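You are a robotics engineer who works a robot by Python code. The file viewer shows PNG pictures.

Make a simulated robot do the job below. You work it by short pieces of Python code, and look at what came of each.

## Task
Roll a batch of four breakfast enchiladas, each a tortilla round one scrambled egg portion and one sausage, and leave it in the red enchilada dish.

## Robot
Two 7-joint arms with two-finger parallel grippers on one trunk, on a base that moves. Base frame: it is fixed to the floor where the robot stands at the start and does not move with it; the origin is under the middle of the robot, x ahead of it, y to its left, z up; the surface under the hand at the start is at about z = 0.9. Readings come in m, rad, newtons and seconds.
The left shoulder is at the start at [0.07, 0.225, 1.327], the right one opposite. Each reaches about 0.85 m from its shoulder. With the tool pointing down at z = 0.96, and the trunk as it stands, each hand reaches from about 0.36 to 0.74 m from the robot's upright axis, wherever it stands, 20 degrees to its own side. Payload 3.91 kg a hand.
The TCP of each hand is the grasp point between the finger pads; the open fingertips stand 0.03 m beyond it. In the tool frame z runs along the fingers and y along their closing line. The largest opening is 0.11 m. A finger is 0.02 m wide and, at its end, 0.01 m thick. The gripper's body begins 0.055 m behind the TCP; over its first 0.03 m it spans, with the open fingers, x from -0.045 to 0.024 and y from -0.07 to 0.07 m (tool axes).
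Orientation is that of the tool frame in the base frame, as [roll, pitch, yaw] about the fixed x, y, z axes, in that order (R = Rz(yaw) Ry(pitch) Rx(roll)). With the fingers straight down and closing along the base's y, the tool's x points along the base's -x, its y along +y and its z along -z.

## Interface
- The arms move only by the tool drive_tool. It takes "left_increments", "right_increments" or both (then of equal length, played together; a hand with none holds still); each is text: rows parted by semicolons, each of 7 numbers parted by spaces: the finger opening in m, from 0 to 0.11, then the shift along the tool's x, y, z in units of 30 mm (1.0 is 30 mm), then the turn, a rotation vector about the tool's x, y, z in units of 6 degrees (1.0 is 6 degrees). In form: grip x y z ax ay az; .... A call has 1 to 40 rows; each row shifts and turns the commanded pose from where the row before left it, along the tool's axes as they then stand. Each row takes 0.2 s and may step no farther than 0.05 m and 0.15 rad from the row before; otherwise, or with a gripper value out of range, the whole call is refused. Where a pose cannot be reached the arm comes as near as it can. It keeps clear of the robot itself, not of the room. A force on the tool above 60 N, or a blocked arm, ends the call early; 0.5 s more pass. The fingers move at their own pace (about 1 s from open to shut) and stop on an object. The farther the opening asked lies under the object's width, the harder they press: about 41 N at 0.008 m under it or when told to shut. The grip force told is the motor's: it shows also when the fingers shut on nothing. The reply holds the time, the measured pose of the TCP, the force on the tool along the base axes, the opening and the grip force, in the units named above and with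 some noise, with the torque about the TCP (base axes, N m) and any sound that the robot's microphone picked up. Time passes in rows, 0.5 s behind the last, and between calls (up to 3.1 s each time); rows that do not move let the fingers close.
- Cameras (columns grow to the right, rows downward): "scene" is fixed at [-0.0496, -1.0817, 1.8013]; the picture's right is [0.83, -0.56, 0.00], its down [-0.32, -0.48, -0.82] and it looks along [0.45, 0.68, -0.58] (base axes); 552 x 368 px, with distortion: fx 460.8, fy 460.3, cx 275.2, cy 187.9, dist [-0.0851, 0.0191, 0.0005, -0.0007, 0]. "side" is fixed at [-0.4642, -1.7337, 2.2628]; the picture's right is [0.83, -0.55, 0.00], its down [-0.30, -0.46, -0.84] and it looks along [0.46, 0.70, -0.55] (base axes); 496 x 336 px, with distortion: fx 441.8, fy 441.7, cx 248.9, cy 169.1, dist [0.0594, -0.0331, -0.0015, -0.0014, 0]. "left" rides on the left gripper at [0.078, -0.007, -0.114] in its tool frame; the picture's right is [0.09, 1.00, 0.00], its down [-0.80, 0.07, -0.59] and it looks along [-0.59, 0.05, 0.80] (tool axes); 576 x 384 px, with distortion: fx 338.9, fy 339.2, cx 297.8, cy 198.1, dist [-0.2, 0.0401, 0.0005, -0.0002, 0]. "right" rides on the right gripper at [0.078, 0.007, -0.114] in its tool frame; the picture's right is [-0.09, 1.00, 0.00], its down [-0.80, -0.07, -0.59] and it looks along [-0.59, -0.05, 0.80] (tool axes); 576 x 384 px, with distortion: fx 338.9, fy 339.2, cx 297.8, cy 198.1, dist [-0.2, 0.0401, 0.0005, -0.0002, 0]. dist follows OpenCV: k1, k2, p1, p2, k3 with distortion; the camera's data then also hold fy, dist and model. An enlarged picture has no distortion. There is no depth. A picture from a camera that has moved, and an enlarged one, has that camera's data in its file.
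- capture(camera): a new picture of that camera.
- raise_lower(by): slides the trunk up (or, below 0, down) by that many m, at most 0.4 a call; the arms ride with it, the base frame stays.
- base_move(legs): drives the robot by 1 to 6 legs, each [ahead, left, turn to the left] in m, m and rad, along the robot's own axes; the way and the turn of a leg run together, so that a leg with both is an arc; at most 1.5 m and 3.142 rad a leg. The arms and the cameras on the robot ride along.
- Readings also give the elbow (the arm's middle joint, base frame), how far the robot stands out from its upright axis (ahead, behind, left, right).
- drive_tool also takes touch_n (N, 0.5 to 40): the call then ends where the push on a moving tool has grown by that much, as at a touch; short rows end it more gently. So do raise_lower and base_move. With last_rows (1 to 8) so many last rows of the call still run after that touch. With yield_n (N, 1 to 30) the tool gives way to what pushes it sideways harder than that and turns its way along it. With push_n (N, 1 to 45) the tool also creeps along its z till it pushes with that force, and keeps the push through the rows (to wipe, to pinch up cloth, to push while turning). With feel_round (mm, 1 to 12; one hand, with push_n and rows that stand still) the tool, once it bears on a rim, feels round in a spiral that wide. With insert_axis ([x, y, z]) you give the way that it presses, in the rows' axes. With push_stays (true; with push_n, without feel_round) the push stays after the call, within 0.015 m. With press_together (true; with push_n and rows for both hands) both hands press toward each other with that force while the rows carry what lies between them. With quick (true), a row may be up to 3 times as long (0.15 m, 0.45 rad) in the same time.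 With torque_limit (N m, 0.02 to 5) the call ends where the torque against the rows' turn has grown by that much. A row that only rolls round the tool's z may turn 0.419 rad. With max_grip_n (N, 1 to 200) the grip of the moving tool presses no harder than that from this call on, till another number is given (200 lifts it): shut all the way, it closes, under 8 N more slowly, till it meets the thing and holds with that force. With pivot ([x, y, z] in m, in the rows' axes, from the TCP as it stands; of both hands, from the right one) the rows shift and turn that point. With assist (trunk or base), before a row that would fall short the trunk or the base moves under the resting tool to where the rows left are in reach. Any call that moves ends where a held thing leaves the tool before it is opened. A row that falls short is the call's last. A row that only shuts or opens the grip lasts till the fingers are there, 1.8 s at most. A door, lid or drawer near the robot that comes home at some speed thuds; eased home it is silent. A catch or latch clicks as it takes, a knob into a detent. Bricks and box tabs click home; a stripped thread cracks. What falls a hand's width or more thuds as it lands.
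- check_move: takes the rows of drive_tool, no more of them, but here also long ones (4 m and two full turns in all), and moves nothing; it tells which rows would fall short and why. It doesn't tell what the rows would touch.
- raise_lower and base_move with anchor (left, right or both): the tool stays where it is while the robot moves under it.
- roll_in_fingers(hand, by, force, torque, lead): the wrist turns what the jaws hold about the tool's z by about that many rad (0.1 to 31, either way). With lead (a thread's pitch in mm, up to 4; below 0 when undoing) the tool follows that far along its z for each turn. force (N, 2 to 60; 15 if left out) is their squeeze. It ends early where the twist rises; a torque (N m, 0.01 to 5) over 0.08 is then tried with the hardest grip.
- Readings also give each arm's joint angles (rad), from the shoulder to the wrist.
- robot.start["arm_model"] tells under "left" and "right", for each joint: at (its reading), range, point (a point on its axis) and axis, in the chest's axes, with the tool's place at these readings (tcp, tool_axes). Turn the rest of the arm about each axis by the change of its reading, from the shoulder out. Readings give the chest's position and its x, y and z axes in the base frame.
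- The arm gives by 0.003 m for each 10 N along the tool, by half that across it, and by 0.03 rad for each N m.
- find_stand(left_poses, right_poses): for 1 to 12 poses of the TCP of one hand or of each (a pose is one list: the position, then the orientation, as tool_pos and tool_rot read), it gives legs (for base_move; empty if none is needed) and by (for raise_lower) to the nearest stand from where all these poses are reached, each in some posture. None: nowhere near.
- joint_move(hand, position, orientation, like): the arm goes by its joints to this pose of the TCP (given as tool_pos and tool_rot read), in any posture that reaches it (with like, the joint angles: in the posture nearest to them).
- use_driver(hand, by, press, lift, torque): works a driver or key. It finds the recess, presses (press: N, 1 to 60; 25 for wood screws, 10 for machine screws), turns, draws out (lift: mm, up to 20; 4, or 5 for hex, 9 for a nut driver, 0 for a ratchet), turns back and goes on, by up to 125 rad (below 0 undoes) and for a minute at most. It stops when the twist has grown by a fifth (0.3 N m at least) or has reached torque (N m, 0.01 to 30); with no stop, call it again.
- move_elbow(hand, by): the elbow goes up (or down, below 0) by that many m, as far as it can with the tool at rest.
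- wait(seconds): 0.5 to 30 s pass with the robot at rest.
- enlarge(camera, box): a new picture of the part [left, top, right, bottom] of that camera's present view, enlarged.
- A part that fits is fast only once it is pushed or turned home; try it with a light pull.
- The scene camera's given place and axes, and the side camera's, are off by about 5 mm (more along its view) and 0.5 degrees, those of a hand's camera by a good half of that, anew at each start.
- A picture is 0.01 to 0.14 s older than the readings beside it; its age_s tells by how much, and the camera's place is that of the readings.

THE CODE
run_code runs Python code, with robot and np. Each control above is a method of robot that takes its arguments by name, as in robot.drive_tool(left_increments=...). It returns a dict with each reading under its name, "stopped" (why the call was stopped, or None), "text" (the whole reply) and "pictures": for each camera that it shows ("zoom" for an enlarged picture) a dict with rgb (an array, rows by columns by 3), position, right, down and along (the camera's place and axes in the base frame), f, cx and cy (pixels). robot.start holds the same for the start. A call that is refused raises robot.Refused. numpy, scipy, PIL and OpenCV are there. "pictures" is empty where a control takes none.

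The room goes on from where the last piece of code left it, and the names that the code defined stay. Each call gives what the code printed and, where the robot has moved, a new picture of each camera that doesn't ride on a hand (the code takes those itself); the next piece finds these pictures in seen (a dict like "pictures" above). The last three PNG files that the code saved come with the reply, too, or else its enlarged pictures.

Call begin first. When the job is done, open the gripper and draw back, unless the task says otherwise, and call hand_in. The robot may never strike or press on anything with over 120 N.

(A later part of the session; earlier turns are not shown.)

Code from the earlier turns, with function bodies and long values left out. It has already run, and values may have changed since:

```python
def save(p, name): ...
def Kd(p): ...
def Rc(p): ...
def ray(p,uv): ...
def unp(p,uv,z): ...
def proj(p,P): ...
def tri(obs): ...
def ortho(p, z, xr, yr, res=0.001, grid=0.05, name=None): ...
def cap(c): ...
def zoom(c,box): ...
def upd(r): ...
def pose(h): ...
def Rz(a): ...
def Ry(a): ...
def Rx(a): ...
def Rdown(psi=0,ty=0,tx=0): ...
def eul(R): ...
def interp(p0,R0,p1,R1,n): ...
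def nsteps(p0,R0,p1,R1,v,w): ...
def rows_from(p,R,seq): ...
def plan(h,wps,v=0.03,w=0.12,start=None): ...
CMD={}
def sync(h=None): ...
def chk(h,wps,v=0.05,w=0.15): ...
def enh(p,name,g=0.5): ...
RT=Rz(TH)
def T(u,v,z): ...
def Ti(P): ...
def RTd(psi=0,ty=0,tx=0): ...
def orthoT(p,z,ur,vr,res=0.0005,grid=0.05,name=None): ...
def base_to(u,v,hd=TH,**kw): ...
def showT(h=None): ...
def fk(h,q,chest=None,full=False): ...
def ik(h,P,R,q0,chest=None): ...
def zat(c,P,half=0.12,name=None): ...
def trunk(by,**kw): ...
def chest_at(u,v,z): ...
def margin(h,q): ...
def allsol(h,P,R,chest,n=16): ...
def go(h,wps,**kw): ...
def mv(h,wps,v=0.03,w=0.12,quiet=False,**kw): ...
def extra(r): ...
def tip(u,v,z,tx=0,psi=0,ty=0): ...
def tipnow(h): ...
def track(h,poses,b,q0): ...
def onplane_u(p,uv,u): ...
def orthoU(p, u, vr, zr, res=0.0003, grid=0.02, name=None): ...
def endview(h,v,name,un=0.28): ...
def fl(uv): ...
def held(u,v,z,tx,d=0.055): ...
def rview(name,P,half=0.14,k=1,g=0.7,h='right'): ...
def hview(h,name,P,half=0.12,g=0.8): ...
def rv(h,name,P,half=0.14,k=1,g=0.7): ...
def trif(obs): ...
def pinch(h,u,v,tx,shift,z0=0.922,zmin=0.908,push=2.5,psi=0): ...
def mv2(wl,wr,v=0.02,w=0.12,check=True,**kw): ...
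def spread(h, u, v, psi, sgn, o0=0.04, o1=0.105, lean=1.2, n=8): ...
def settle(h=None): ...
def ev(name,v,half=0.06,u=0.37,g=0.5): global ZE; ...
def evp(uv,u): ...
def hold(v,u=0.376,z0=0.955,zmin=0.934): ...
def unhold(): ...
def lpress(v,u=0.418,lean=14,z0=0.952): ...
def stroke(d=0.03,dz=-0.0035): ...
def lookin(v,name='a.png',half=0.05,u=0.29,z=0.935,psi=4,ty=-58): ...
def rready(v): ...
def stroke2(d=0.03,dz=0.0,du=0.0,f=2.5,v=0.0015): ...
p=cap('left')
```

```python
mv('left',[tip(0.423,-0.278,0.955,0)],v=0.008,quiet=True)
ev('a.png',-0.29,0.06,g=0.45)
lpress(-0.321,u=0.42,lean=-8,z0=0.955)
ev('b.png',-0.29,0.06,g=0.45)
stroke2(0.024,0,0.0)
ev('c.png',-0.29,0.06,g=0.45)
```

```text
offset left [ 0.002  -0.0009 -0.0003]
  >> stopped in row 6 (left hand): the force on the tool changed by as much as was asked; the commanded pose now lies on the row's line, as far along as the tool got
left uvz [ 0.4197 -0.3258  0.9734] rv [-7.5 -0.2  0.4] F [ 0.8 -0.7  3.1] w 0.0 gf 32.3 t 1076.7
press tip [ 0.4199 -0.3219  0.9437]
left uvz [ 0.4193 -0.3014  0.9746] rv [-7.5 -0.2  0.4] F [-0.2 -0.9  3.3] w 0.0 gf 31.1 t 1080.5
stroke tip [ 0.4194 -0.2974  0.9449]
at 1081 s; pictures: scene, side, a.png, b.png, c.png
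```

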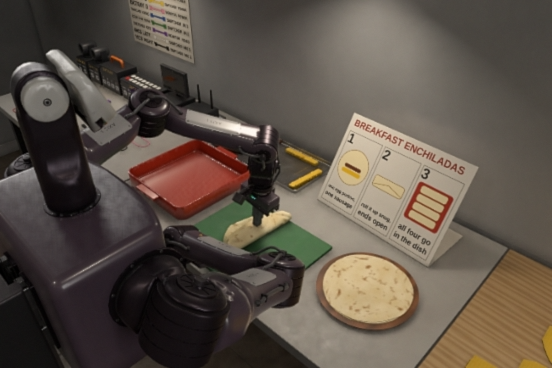

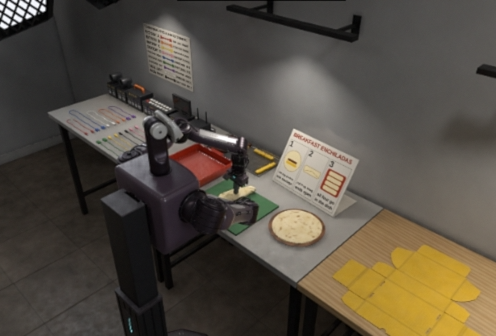

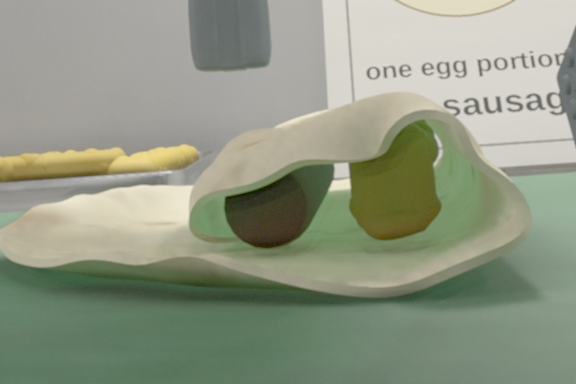

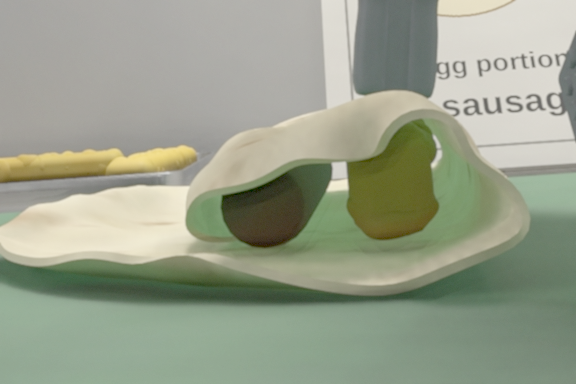

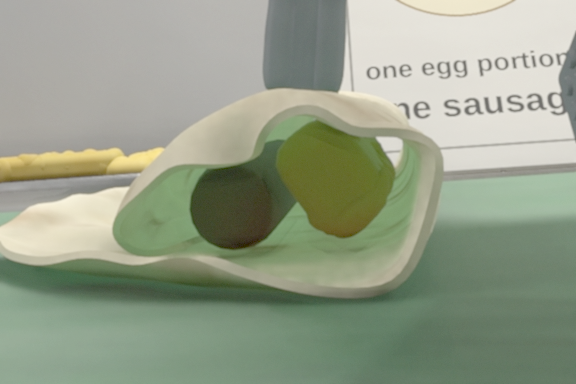

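```python
stroke2(0.016,-0.002,0.0)
ev('a.png',-0.28,0.06,g=0.45)
p=cap('left')
orthoT(p,0.926,(0.28,0.54),(-0.37,-0.19),0.0004,0.02,'c.png')
```

```text
left uvz [ 0.4206 -0.2847  0.9713] rv [-7.8 -0.4  0.3] F [ 0.2 -0.9  0.1] w 0.0 gf 31.5 t 1083.6
stroke tip [ 0.4208 -0.2806  0.9416]
at 1084 s; pictures: scene, side, a.png, c.png
```

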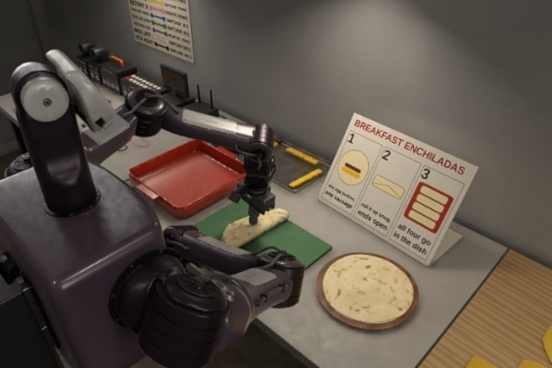

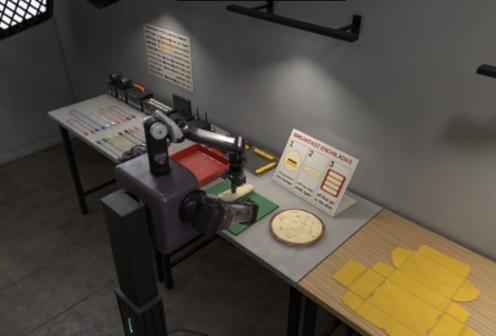

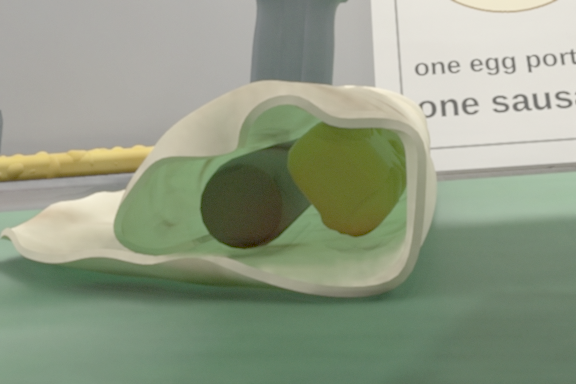

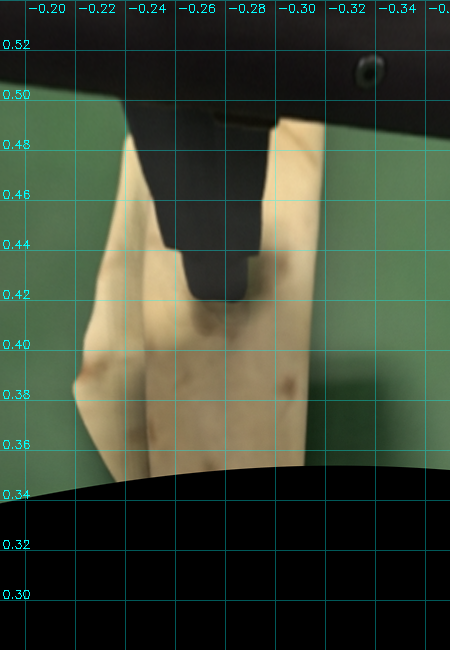

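```python
mv('left',[tip(0.421,-0.285,0.965,0)],v=0.008,quiet=True)
go('left',[tip(0.417,-0.25,0.99,0,-90)+(0.04,)],v=0.03,w=0.15,max_grip_n=200)
ev('a.png',-0.28,0.06,g=0.45)
p=cap('left')
orthoT(p,0.92,(0.28,0.54),(-0.37,-0.19),0.0004,0.02,'c.png')
```

```text
left uvz [ 0.418  -0.2494  1.0212] rv [ 0.2 -0.5 90.1] F [ 0.4  0.4 -1.3] w 0.0398 gf 0.0 t 1087.3
at 1087 s; pictures: scene, side, a.png, c.png
```

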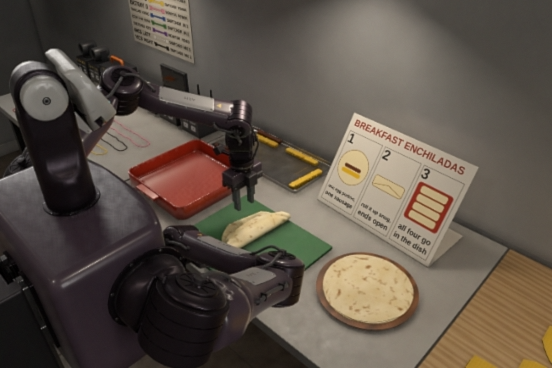

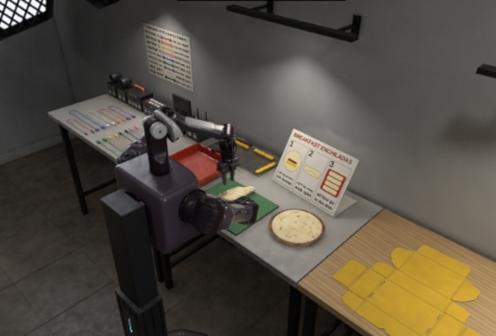

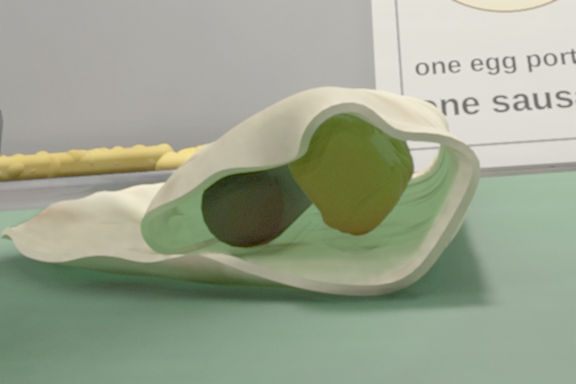

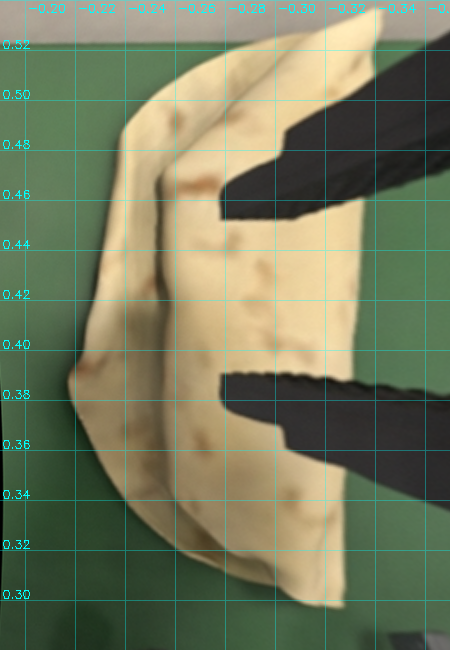

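```python
go('left',[tip(0.417,-0.243,0.945,0,-90)],v=0.015,quiet=True)
settle('left')
mv('left',[tip(0.417,-0.243,0.9175,0,-90)],v=0.005)
mv('left',[tip(0.417,-0.268,0.9175,0,-90)],v=0.003)
ev('a.png',-0.29,0.06,g=0.45)
mv('left',[tip(0.417,-0.285,0.9175,0,-90)],v=0.003)
lookin(-0.31,'b.png',0.06)
p=cap('left')
orthoT(p,0.92,(0.28,0.54),(-0.37,-0.19),0.0004,0.02,'c.png')
```

```text
offset left [ 0.0017 -0.0004 -0.0001]
left uvz [ 0.4157 -0.2433  0.9491] rv [ 0.2 -0.5 90. ] F [ 0.6 -0.1  0.5] w 0.0398 gf 0.0 t 1090.4
left uvz [ 0.4162 -0.2685  0.9481] rv [ 0.2 -0.4 90. ] F [-0.2  0.5  0.4] w 0.0398 gf 0.1 t 1092.6
left uvz [ 0.416  -0.2835  0.9493] rv [ 0.1 -0.4 90. ] F [0.1 0.4 0.2] w 0.0398 gf 0.1 t 1094.2
cam [ 0.129 -0.32   0.944]
at 1096 s; pictures: scene, side, a.png, b.png, c.png
```

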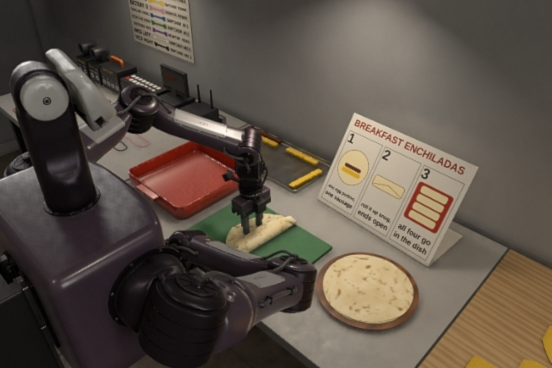

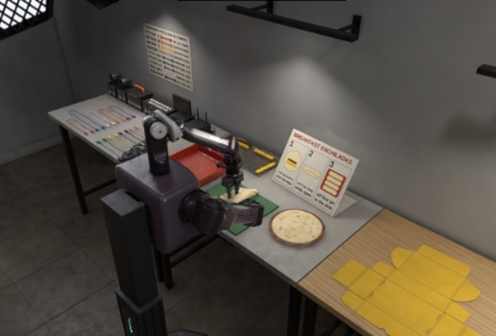

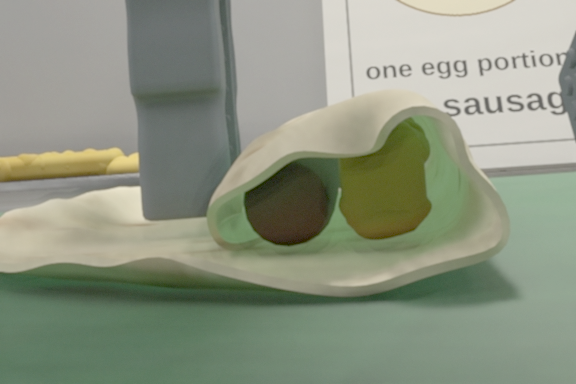

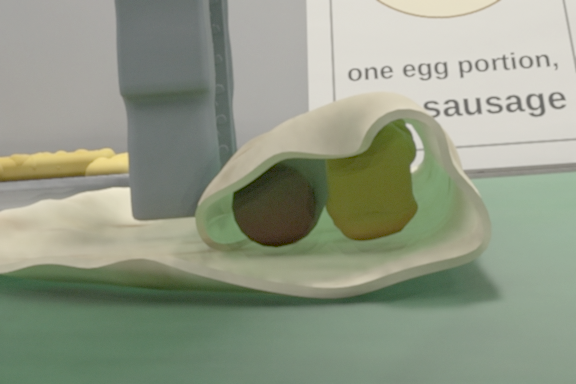

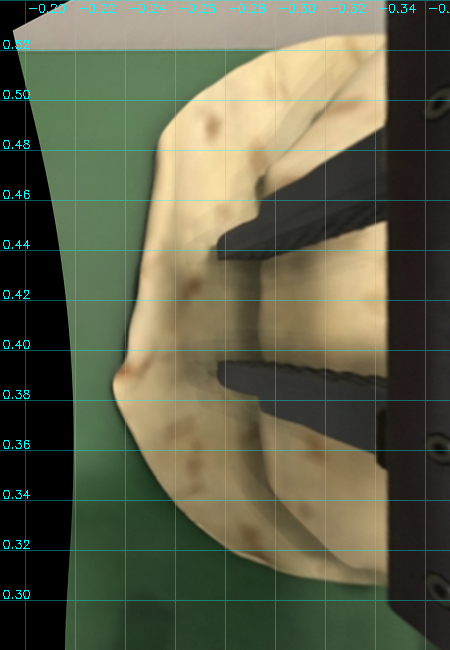

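```python
mv('left',[tip(0.417,-0.277,0.92,0,-90),tip(0.417,-0.272,0.965,0,-90)],v=0.008,quiet=True)
go('left',[tip(0.417,-0.268,0.965,4,0)+(0.02,)],v=0.03,w=0.15,max_grip_n=200,quiet=True)
go('left',[tip(0.417,-0.270,0.935,4,0)],v=0.015,quiet=True)
settle('left')
mv('left',[tip(0.417,-0.270,0.923,4)],v=0.008,quiet=True)
mv('left',[tip(0.417,-0.270,0.909,4)],v=0.002,touch_n=2.5,quiet=True)
mv('left',[(None,None,0.02,3)],push_n=4)
print(tipnow('left'))
ev('a.png',-0.305,0.06,g=0.45)
P,R=CMD['left']
def openpush(o0,o1,n=5):
    P,R=CMD['left']
    mv('left',[(P-R[:,1]*np.sign(Ti(R[:,1])[1])*(o1-o0)/2,R,o1,n),(None,None,o1,2)]); print(tipnow('left'))
openpush(0.02,0.036)
ev('b.png',-0.305,0.06,g=0.45)
hview('left','c.png',T(0.41,-0.29,0.925),0.12)
```

```text
offset left [-0.0039 -0.     -0.0003]
  >> stopped in row 6 (left hand): the force on the tool changed by as much as was asked; the commanded pose now lies on the row's line, as far along as the tool got
left uvz [ 0.4184 -0.2665  0.9468] rv [ 4.3 -0.2  0.2] F [0.  0.7 3.3] w 0.0201 gf 0.0 t 1105.6
[ 0.4185 -0.2688  0.9169]
left uvz [ 0.4196 -0.275   0.9467] rv [ 4.2 -0.3 -0.1] F [-0.3  1.4  2.5] w 0.0356 gf 0.1 t 1107.1
[ 0.4197 -0.2772  0.9168]
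at 1107 s; pictures: scene, side, a.png, b.png, c.png
```

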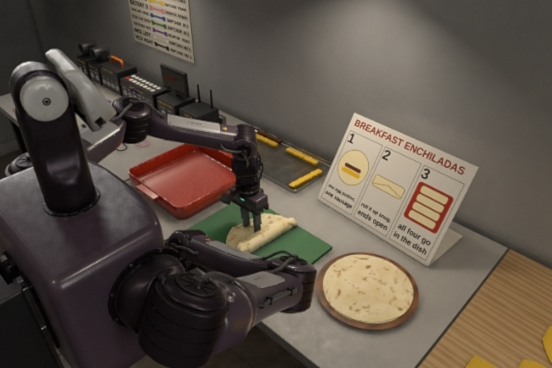

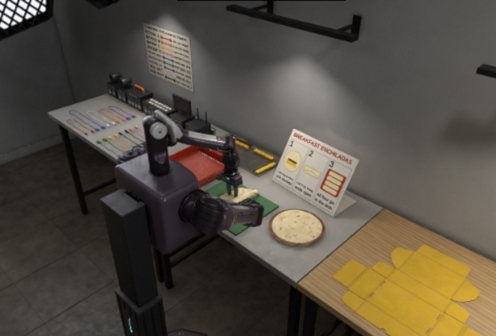

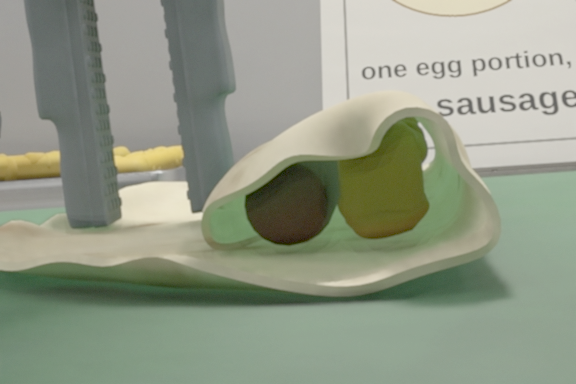

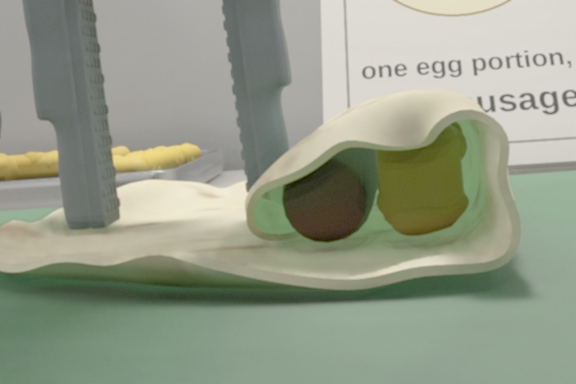

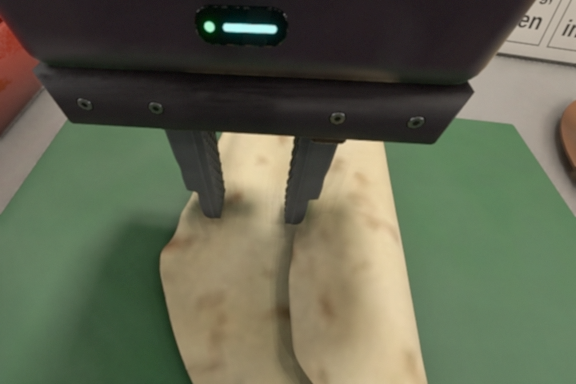

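```python
openpush(0.036,0.045,4)
ev('a.png',-0.315,0.06,g=0.45)
t=tipnow('left')
mv('left',[tip(t[0],t[1]+0.002,0.922,4)+(0.038,),tip(t[0],t[1]+0.004,0.96,4),tip(0.38,-0.29,1.03,0)+(0.11,)],v=0.012,quiet=True)
lookin(-0.33,'b.png',0.06)
p=cap('left')
orthoT(p,0.92,(0.28,0.54),(-0.39,-0.21),0.0004,0.02,'c.png')
```

```text
left uvz [ 0.4191 -0.279   0.946 ] rv [ 4.3 -0.2 -0.1] F [-0.4  1.   3.1] w 0.0445 gf 0.0 t 1108.4
[ 0.4192 -0.2813  0.9161]
cam [ 0.129 -0.341  0.944]
at 1113 s; pictures: scene, side, a.png, b.png, c.png
```

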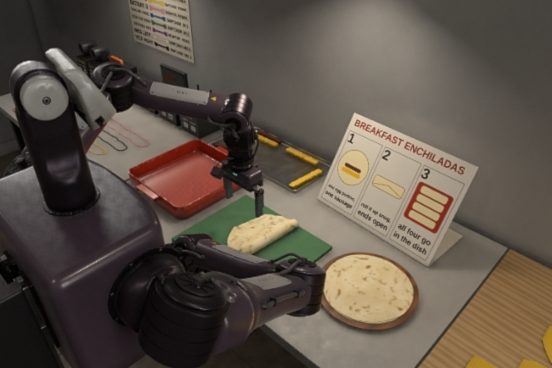

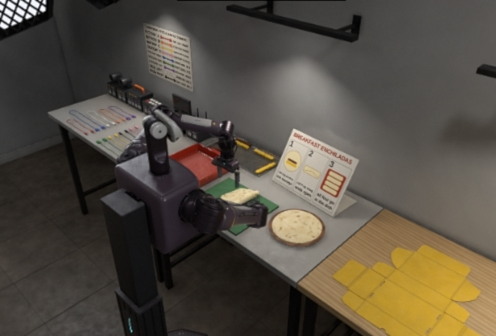

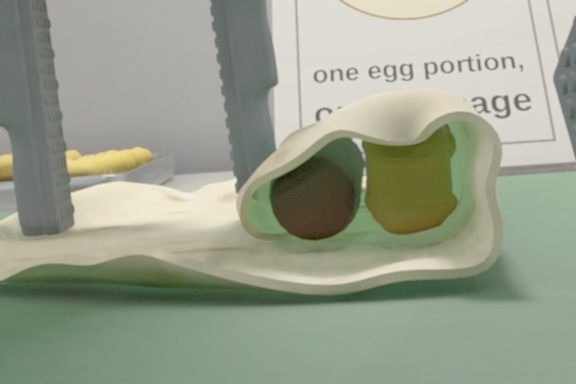

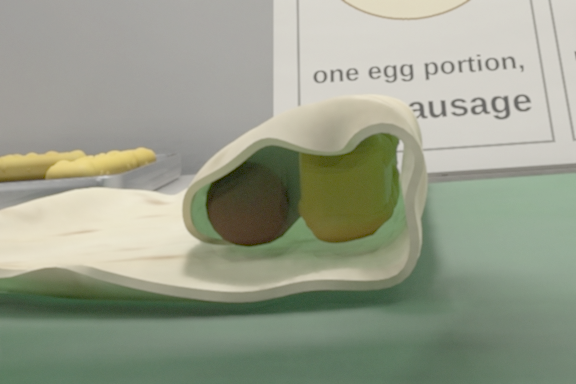

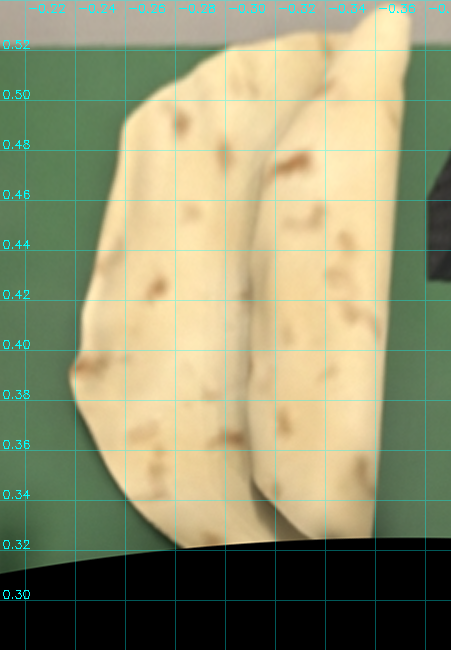

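```python
go('left',[tip(0.423,-0.253,0.97,3,-4.5)+(0.026,),(None,None,0.026,1),tip(0.423,-0.253,0.935,3,-4.5)],v=0.025,quiet=True,max_grip_n=200)
settle('left')
pinch('left',0.423,-0.253,3,-0.006,z0=0.926,push=3,psi=-4.5)
hview('left','a.png',T(0.41,-0.26,0.92),0.07)
ev('b.png',-0.30,0.08)
```

```text
offset left [ 0.0021 -0.0016 -0.0025]
  >> stopped in row 9 (left hand): the force on the tool changed by as much as was asked; the commanded pose now lies on the row's line, as far along as the tool got
left uvz [ 0.4235 -0.2505  0.9428] rv [ 3.4 -0.2  4.4] F [-1.5 -1.   4.7] w 0.0259 gf 0.0 t 1118.7
left uvz [ 0.4246 -0.2539  0.9431] rv [ 3.1 -0.2  4.8] F [0.7 1.2 4.2] w 0.0034 gf 17.0 t 1121.3
tip [ 0.4246 -0.2555  0.9131]
at 1121 s; pictures: scene, side, a.png, b.png
```

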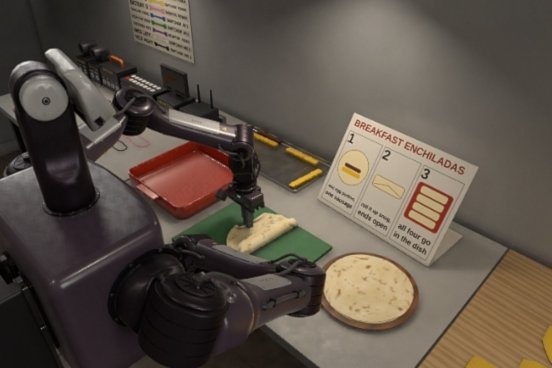

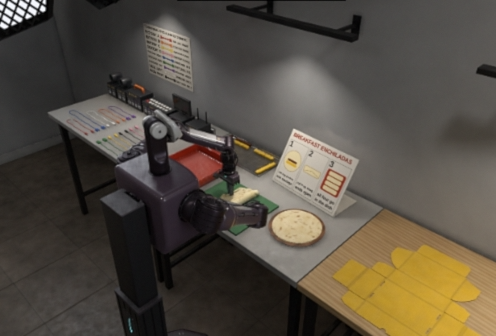

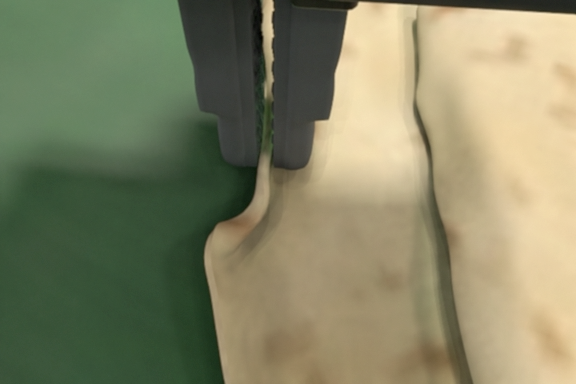

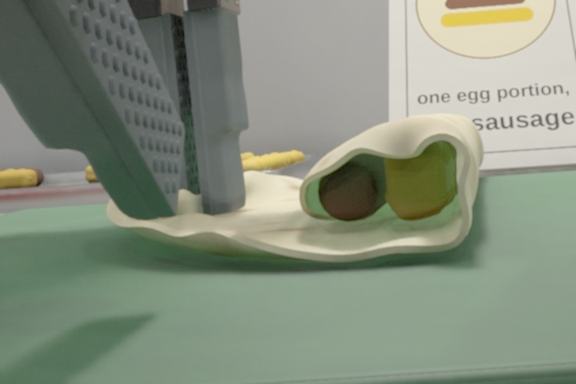

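```python
lookin(-0.28,'a.png',0.08,u=0.268)
go('left',[tip(0.424,-0.252,0.92,8,-4.5),tip(0.421,-0.225,0.921,12,-1),tip(0.416,-0.195,0.921,12,1.5)],v=0.008)
ev('a.png',-0.26,0.08)
p=cap('left')
orthoT(p,0.92,(0.28,0.54),(-0.35,-0.17),0.0004,0.02,'c.png')
```

```text
cam [ 0.106 -0.29   0.942]
left uvz [ 0.4161 -0.1887  0.9493] rv [12.5 -0.4 -1.2] F [ 0.2 -1.  -0.7] w 0.0034 gf 16.6 t 1125.5
at 1125 s; pictures: scene, side, a.png, c.png
```

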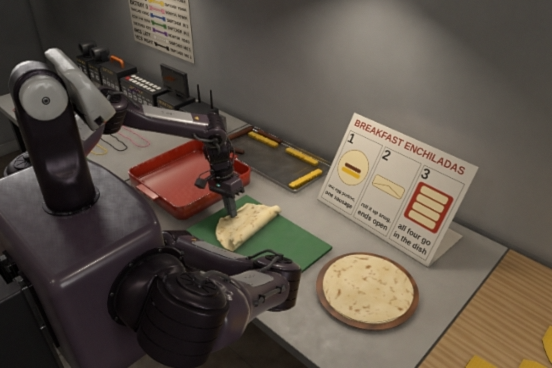

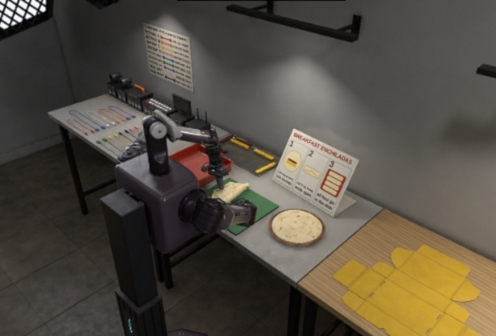

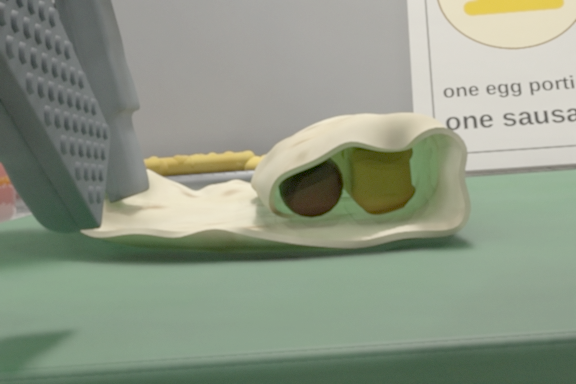

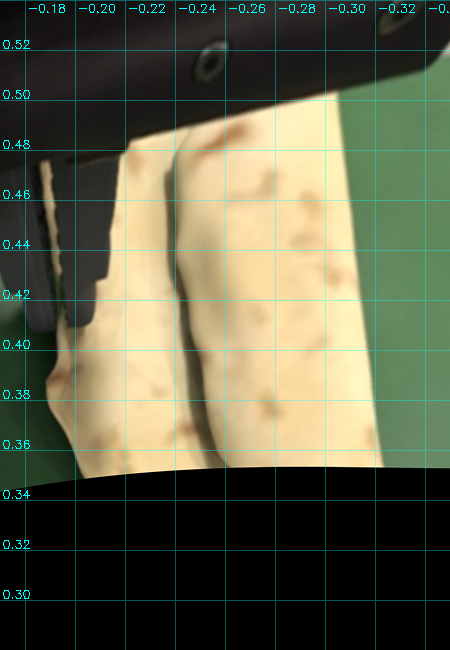

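```python
go('left',[tip(0.424,-0.190,0.921,12,-4.5)],v=0.004)
ev('a.png',-0.26,0.08)
p=cap('left')
orthoT(p,0.925,(0.28,0.54),(-0.35,-0.17),0.0004,0.02,'c.png')
```

```text
left uvz [ 0.4246 -0.1825  0.9481] rv [12.2  0.1  4.8] F [0.7 0.1 0. ] w 0.0034 gf 16.7 t 1126.3
at 1126 s; pictures: scene, side, a.png, c.png
```

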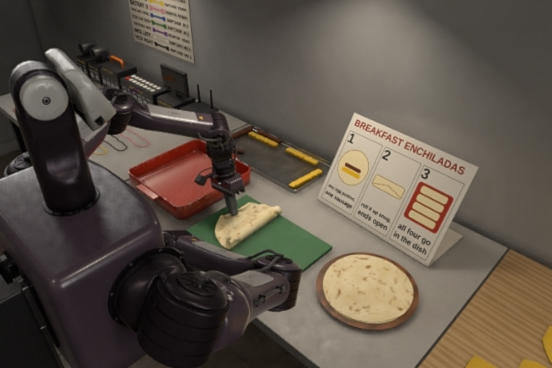

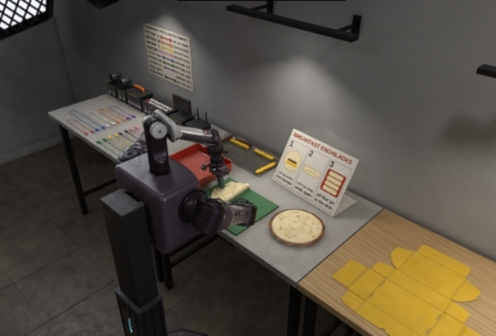

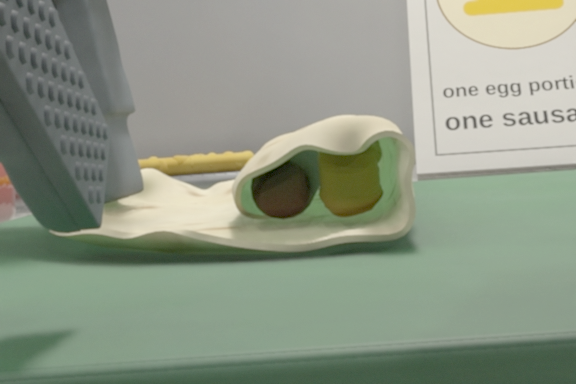

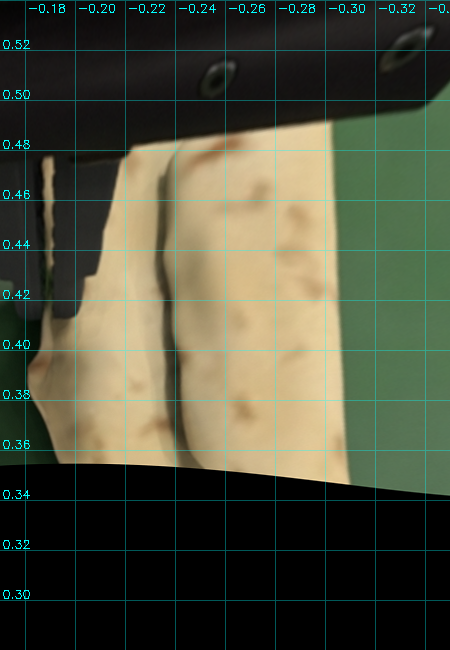

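```python
ps=-3.5
go('left',[tip(0.425,-0.198,0.942,5,ps),tip(0.426,-0.22,0.961,-5,ps),tip(0.427,-0.25,0.966,-18,ps),tip(0.428,-0.272,0.959,-30,ps),tip(0.428,-0.29,0.952,-35,ps)],v=0.01)
ev('a.png',-0.275,0.065,g=0.45)
go('left',[tip(0.429,-0.325,0.95,-35,ps)],v=0.005)
ev('b.png',-0.29,0.065,g=0.45)
hview('left','c.png',T(0.41,-0.29,0.925),0.12)
```

```text
left uvz [ 0.4269 -0.3068  0.9754] rv [-34.6  -1.4   3.4] F [ 0.1 -0.1 -0.5] w 0.0034 gf 15.9 t 1130.7
left uvz [ 0.4275 -0.342   0.9741] rv [-34.6  -1.4   3.4] F [0.2 1.6 0.7] w 0.0034 gf 16.3 t 1133.5
at 1134 s; pictures: scene, side, a.png, b.png, c.png
```

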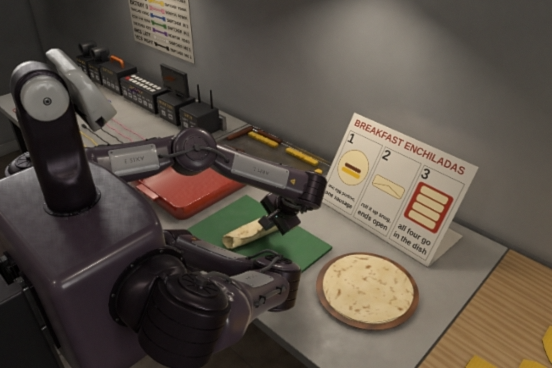

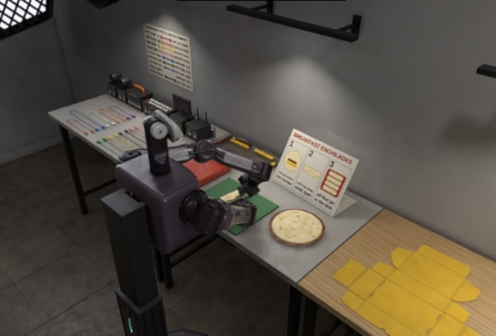

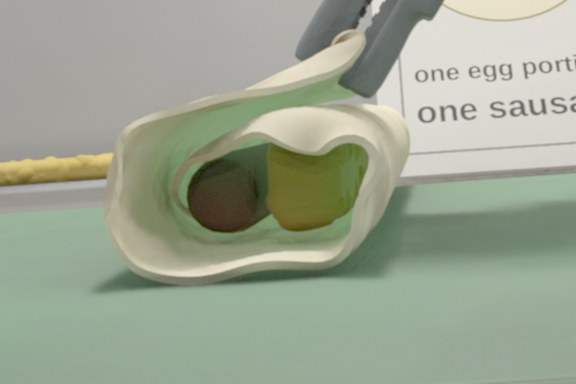

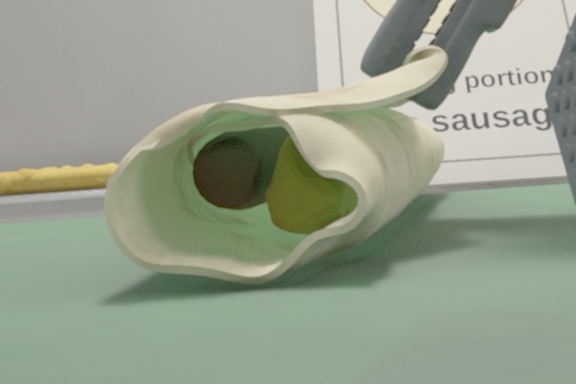

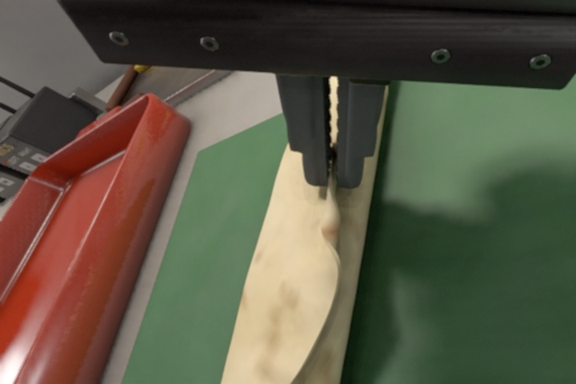

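```python
z=zat('scene',T(0.41,-0.30,0.93),0.15,'a.png')
orthoT(z,0.927,(0.28,0.56),(-0.38,-0.20),0.0004,0.02,'b.png')
p=cap('left')
orthoT(p,0.927,(0.28,0.56),(-0.38,-0.20),0.0004,0.02,'c.png')
```

```text
at 1134 s; pictures: a.png, b.png, c.png
```

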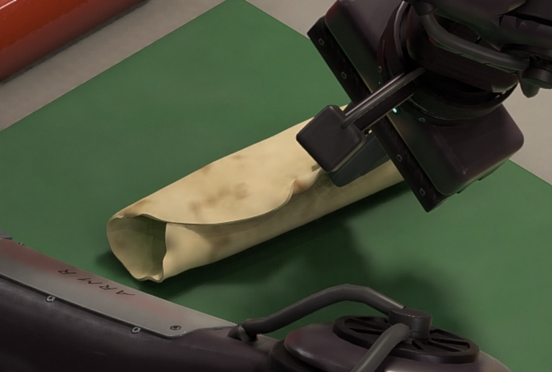

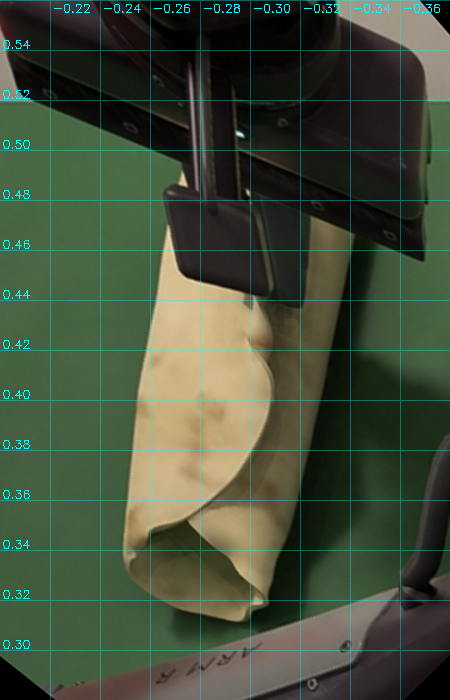

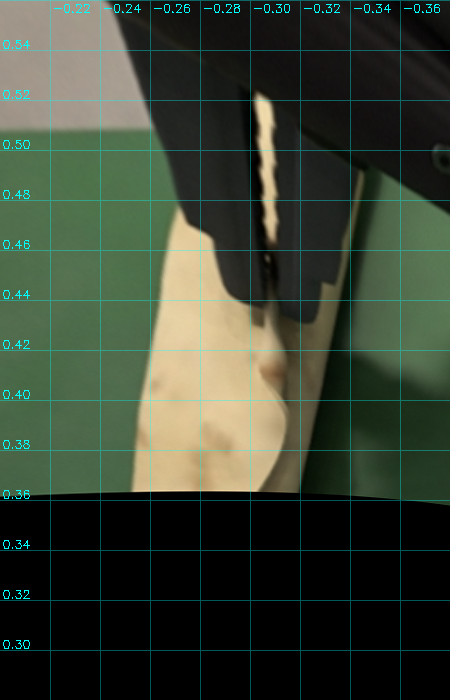

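```python
go('left',[tip(0.43,-0.305,0.955,-30,-6),tip(0.433,-0.285,0.963,-18,-8)],v=0.005)
lookin(-0.27,'a.png',0.065,u=0.275)
go('left',[tip(0.438,-0.255,0.96,-5,-10),tip(0.441,-0.235,0.942,5,-10),tip(0.443,-0.224,0.922,12,-10)],v=0.008)
ev('b.png',-0.275,0.065,g=0.45)
p=cap('left')
orthoT(p,0.927,(0.28,0.56),(-0.38,-0.20),0.0004,0.02,'c.png')
```

```text
left uvz [ 0.4319 -0.2912  0.9896] rv [-17.7  -1.7   8. ] F [-0.4  0.1 -0.2] w 0.0034 gf 17.0 t 1136.7
cam [ 0.113 -0.281  0.943]
left uvz [ 0.4442 -0.2183  0.9506] rv [12.3  0.7 10.1] F [0.5 0.2 1. ] w 0.0034 gf 16.1 t 1141.8
at 1142 s; pictures: scene, side, a.png, b.png, c.png
```

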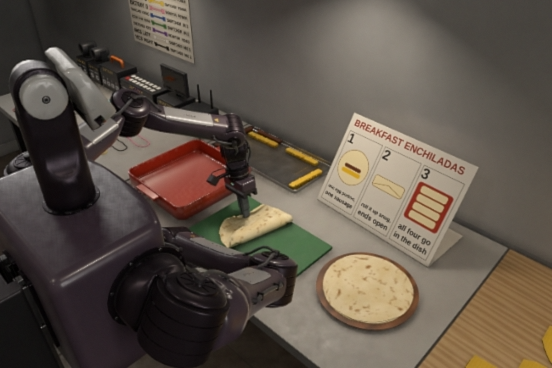

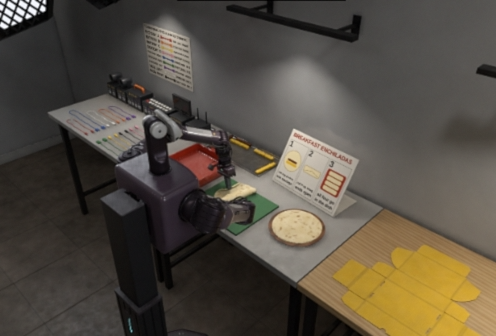

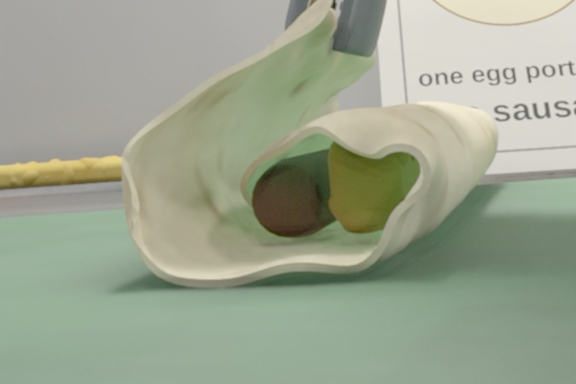

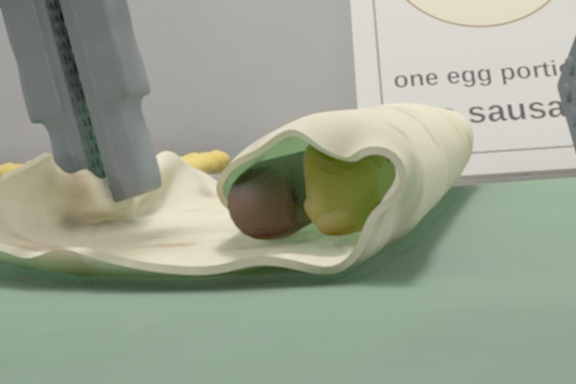

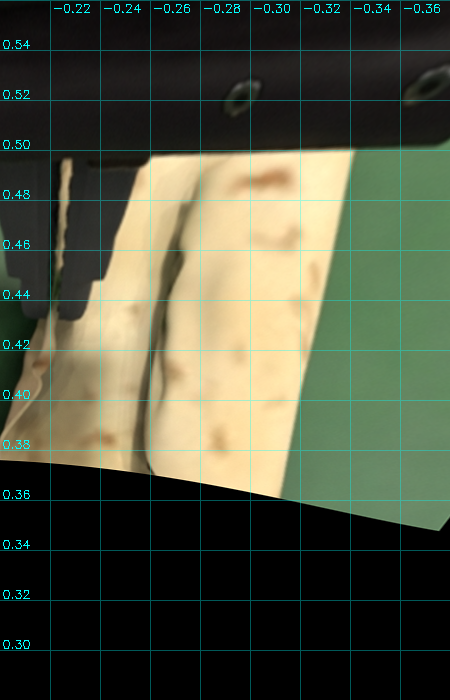

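```python
go('left',[tip(0.443,-0.212,0.92,15,-10),tip(0.436,-0.203,0.92,15,-7),tip(0.429,-0.198,0.919,15,-3)],v=0.004)
mv('left',[(None,None,0.012,1),(None,None,0.012,1),tip(0.429,-0.19,0.94,15,-3),tip(0.39,-0.25,1.03,0)+(0.11,)],v=0.015,max_grip_n=200,quiet=True)
ev('b.png',-0.265,0.065,g=0.45)
p=cap('left')
orthoT(p,0.927,(0.28,0.56),(-0.35,-0.15),0.0004,0.02,'c.png')
```

```text
left uvz [ 0.4295 -0.1885  0.9463] rv [15.4  0.2  3.3] F [-0.9 -0.1 -0.2] w 0.0034 gf 16.4 t 1144.4
at 1148 s; pictures: scene, side, b.png, c.png
```

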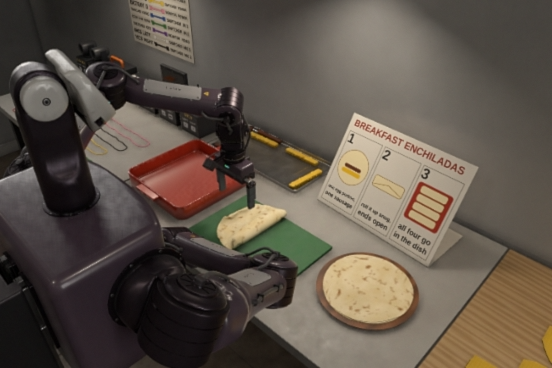

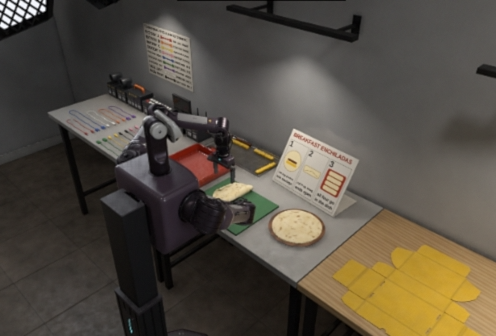

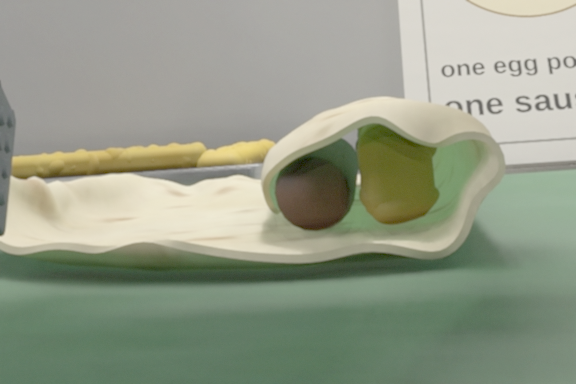

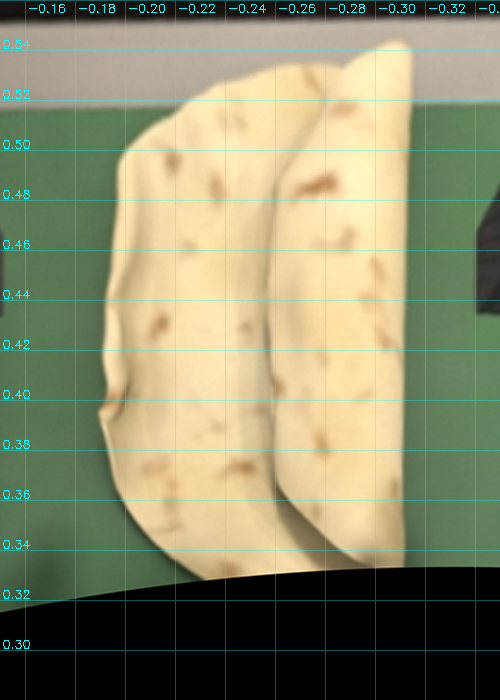

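```python
def padtip(u,v,z,lean,o,psi=0):
    a=np.radians(lean); d=Rz(psi)@np.array([0,o/2*np.cos(a),0])
    return tip(u+d[0],v+d[1],z-o/2*np.sin(a),lean,psi)
o=0.085; U=0.428; vb=-0.308
go('left',[padtip(U,vb-0.01,0.97,-4,o)+(o,),padtip(U,vb-0.01,0.945,-4,o)],v=0.02,quiet=True)
settle('left')
mv('left',[padtip(U,vb-0.008,0.9155,-4,o)],v=0.006)
mv('left',[padtip(U,vb+0.002,0.9155,-4,o),padtip(U,vb+0.009,0.925,-4,o)],v=0.002)
ev('a.png',-0.27,0.065,g=0.45)
mv('left',[padtip(U,vb+0.019,0.935,-2,o)],v=0.002)
ev('b.png',-0.27,0.065,g=0.45)
hview('left','c.png',T(0.41,-0.27,0.925),0.12)
```

```text
offset left [ 0.0012  0.0011 -0.0017]
left uvz [ 0.4278 -0.2765  0.9481] rv [-3.5 -0.1 -0.1] F [ 0.7  0.1 -0.4] w 0.0851 gf 0.1 t 1151.4
left uvz [ 0.4282 -0.258   0.9582] rv [-3.5 -0.1  0. ] F [-0.5 -0.2 -0.7] w 0.0852 gf 0.5 t 1154.1
left uvz [ 0.4273 -0.248   0.9665] rv [-1.8  0.1  0.5] F [-0.8 -0.4 -0.8] w 0.0852 gf 0.8 t 1156.2
at 1156 s; pictures: scene, side, a.png, b.png, c.png
```

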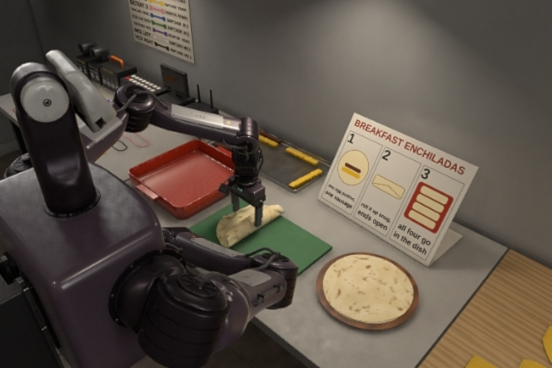

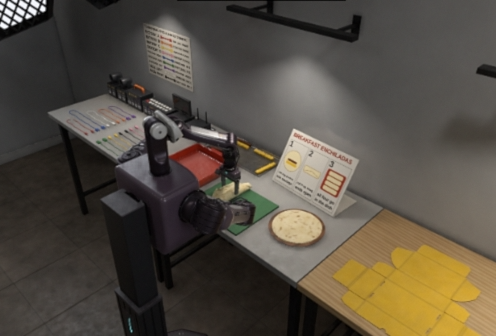

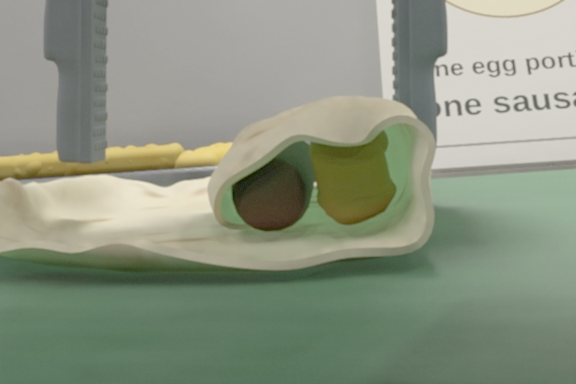

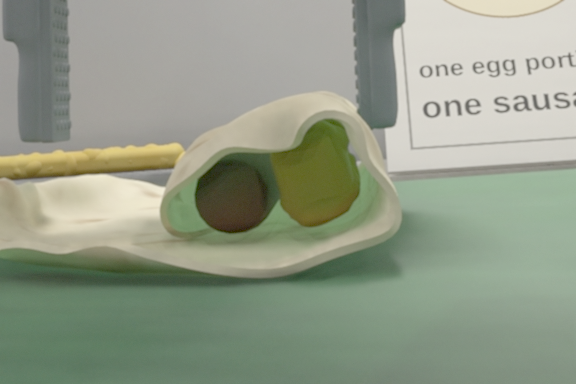

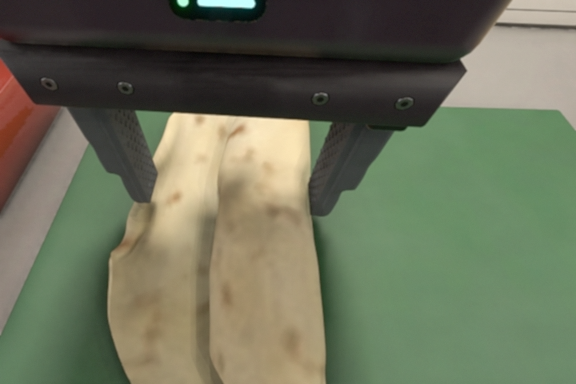

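```python
def padstroke(U,vb,o=0.085,psi=0,adv=0.019,lean=-4):
    t=tipnow('left')
    mv('left',[padtip(U,vb-0.007,0.937,lean,o,psi)+(o,),padtip(U,vb-0.007,0.9155,lean,o,psi)],v=0.008,quiet=True)
    mv('left',[padtip(U,vb+0.002,0.9155,lean,o,psi),padtip(U,vb+0.009,0.925,lean,o,psi),padtip(U,vb+adv,0.935,lean,o,psi)],v=0.002)
p=cap('left'); orthoT(p,0.927,(0.33,0.50),(-0.33,-0.15),0.0004,0.02,'a.png')
padstroke(U,-0.289)
lookin(-0.245,'b.png',0.065,u=0.285)
p=cap('left'); orthoT(p,0.927,(0.33,0.50),(-0.33,-0.15),0.0004,0.02,'c.png')
```

```text
left uvz [ 0.4284 -0.2293  0.9701] rv [-3.9 -0.3  0.4] F [ 0.3 -0.1  0.1] w 0.0852 gf 0.1 t 1161.6
cam [ 0.124 -0.256  0.943]
at 1163 s; pictures: scene, side, a.png, b.png, c.png
```

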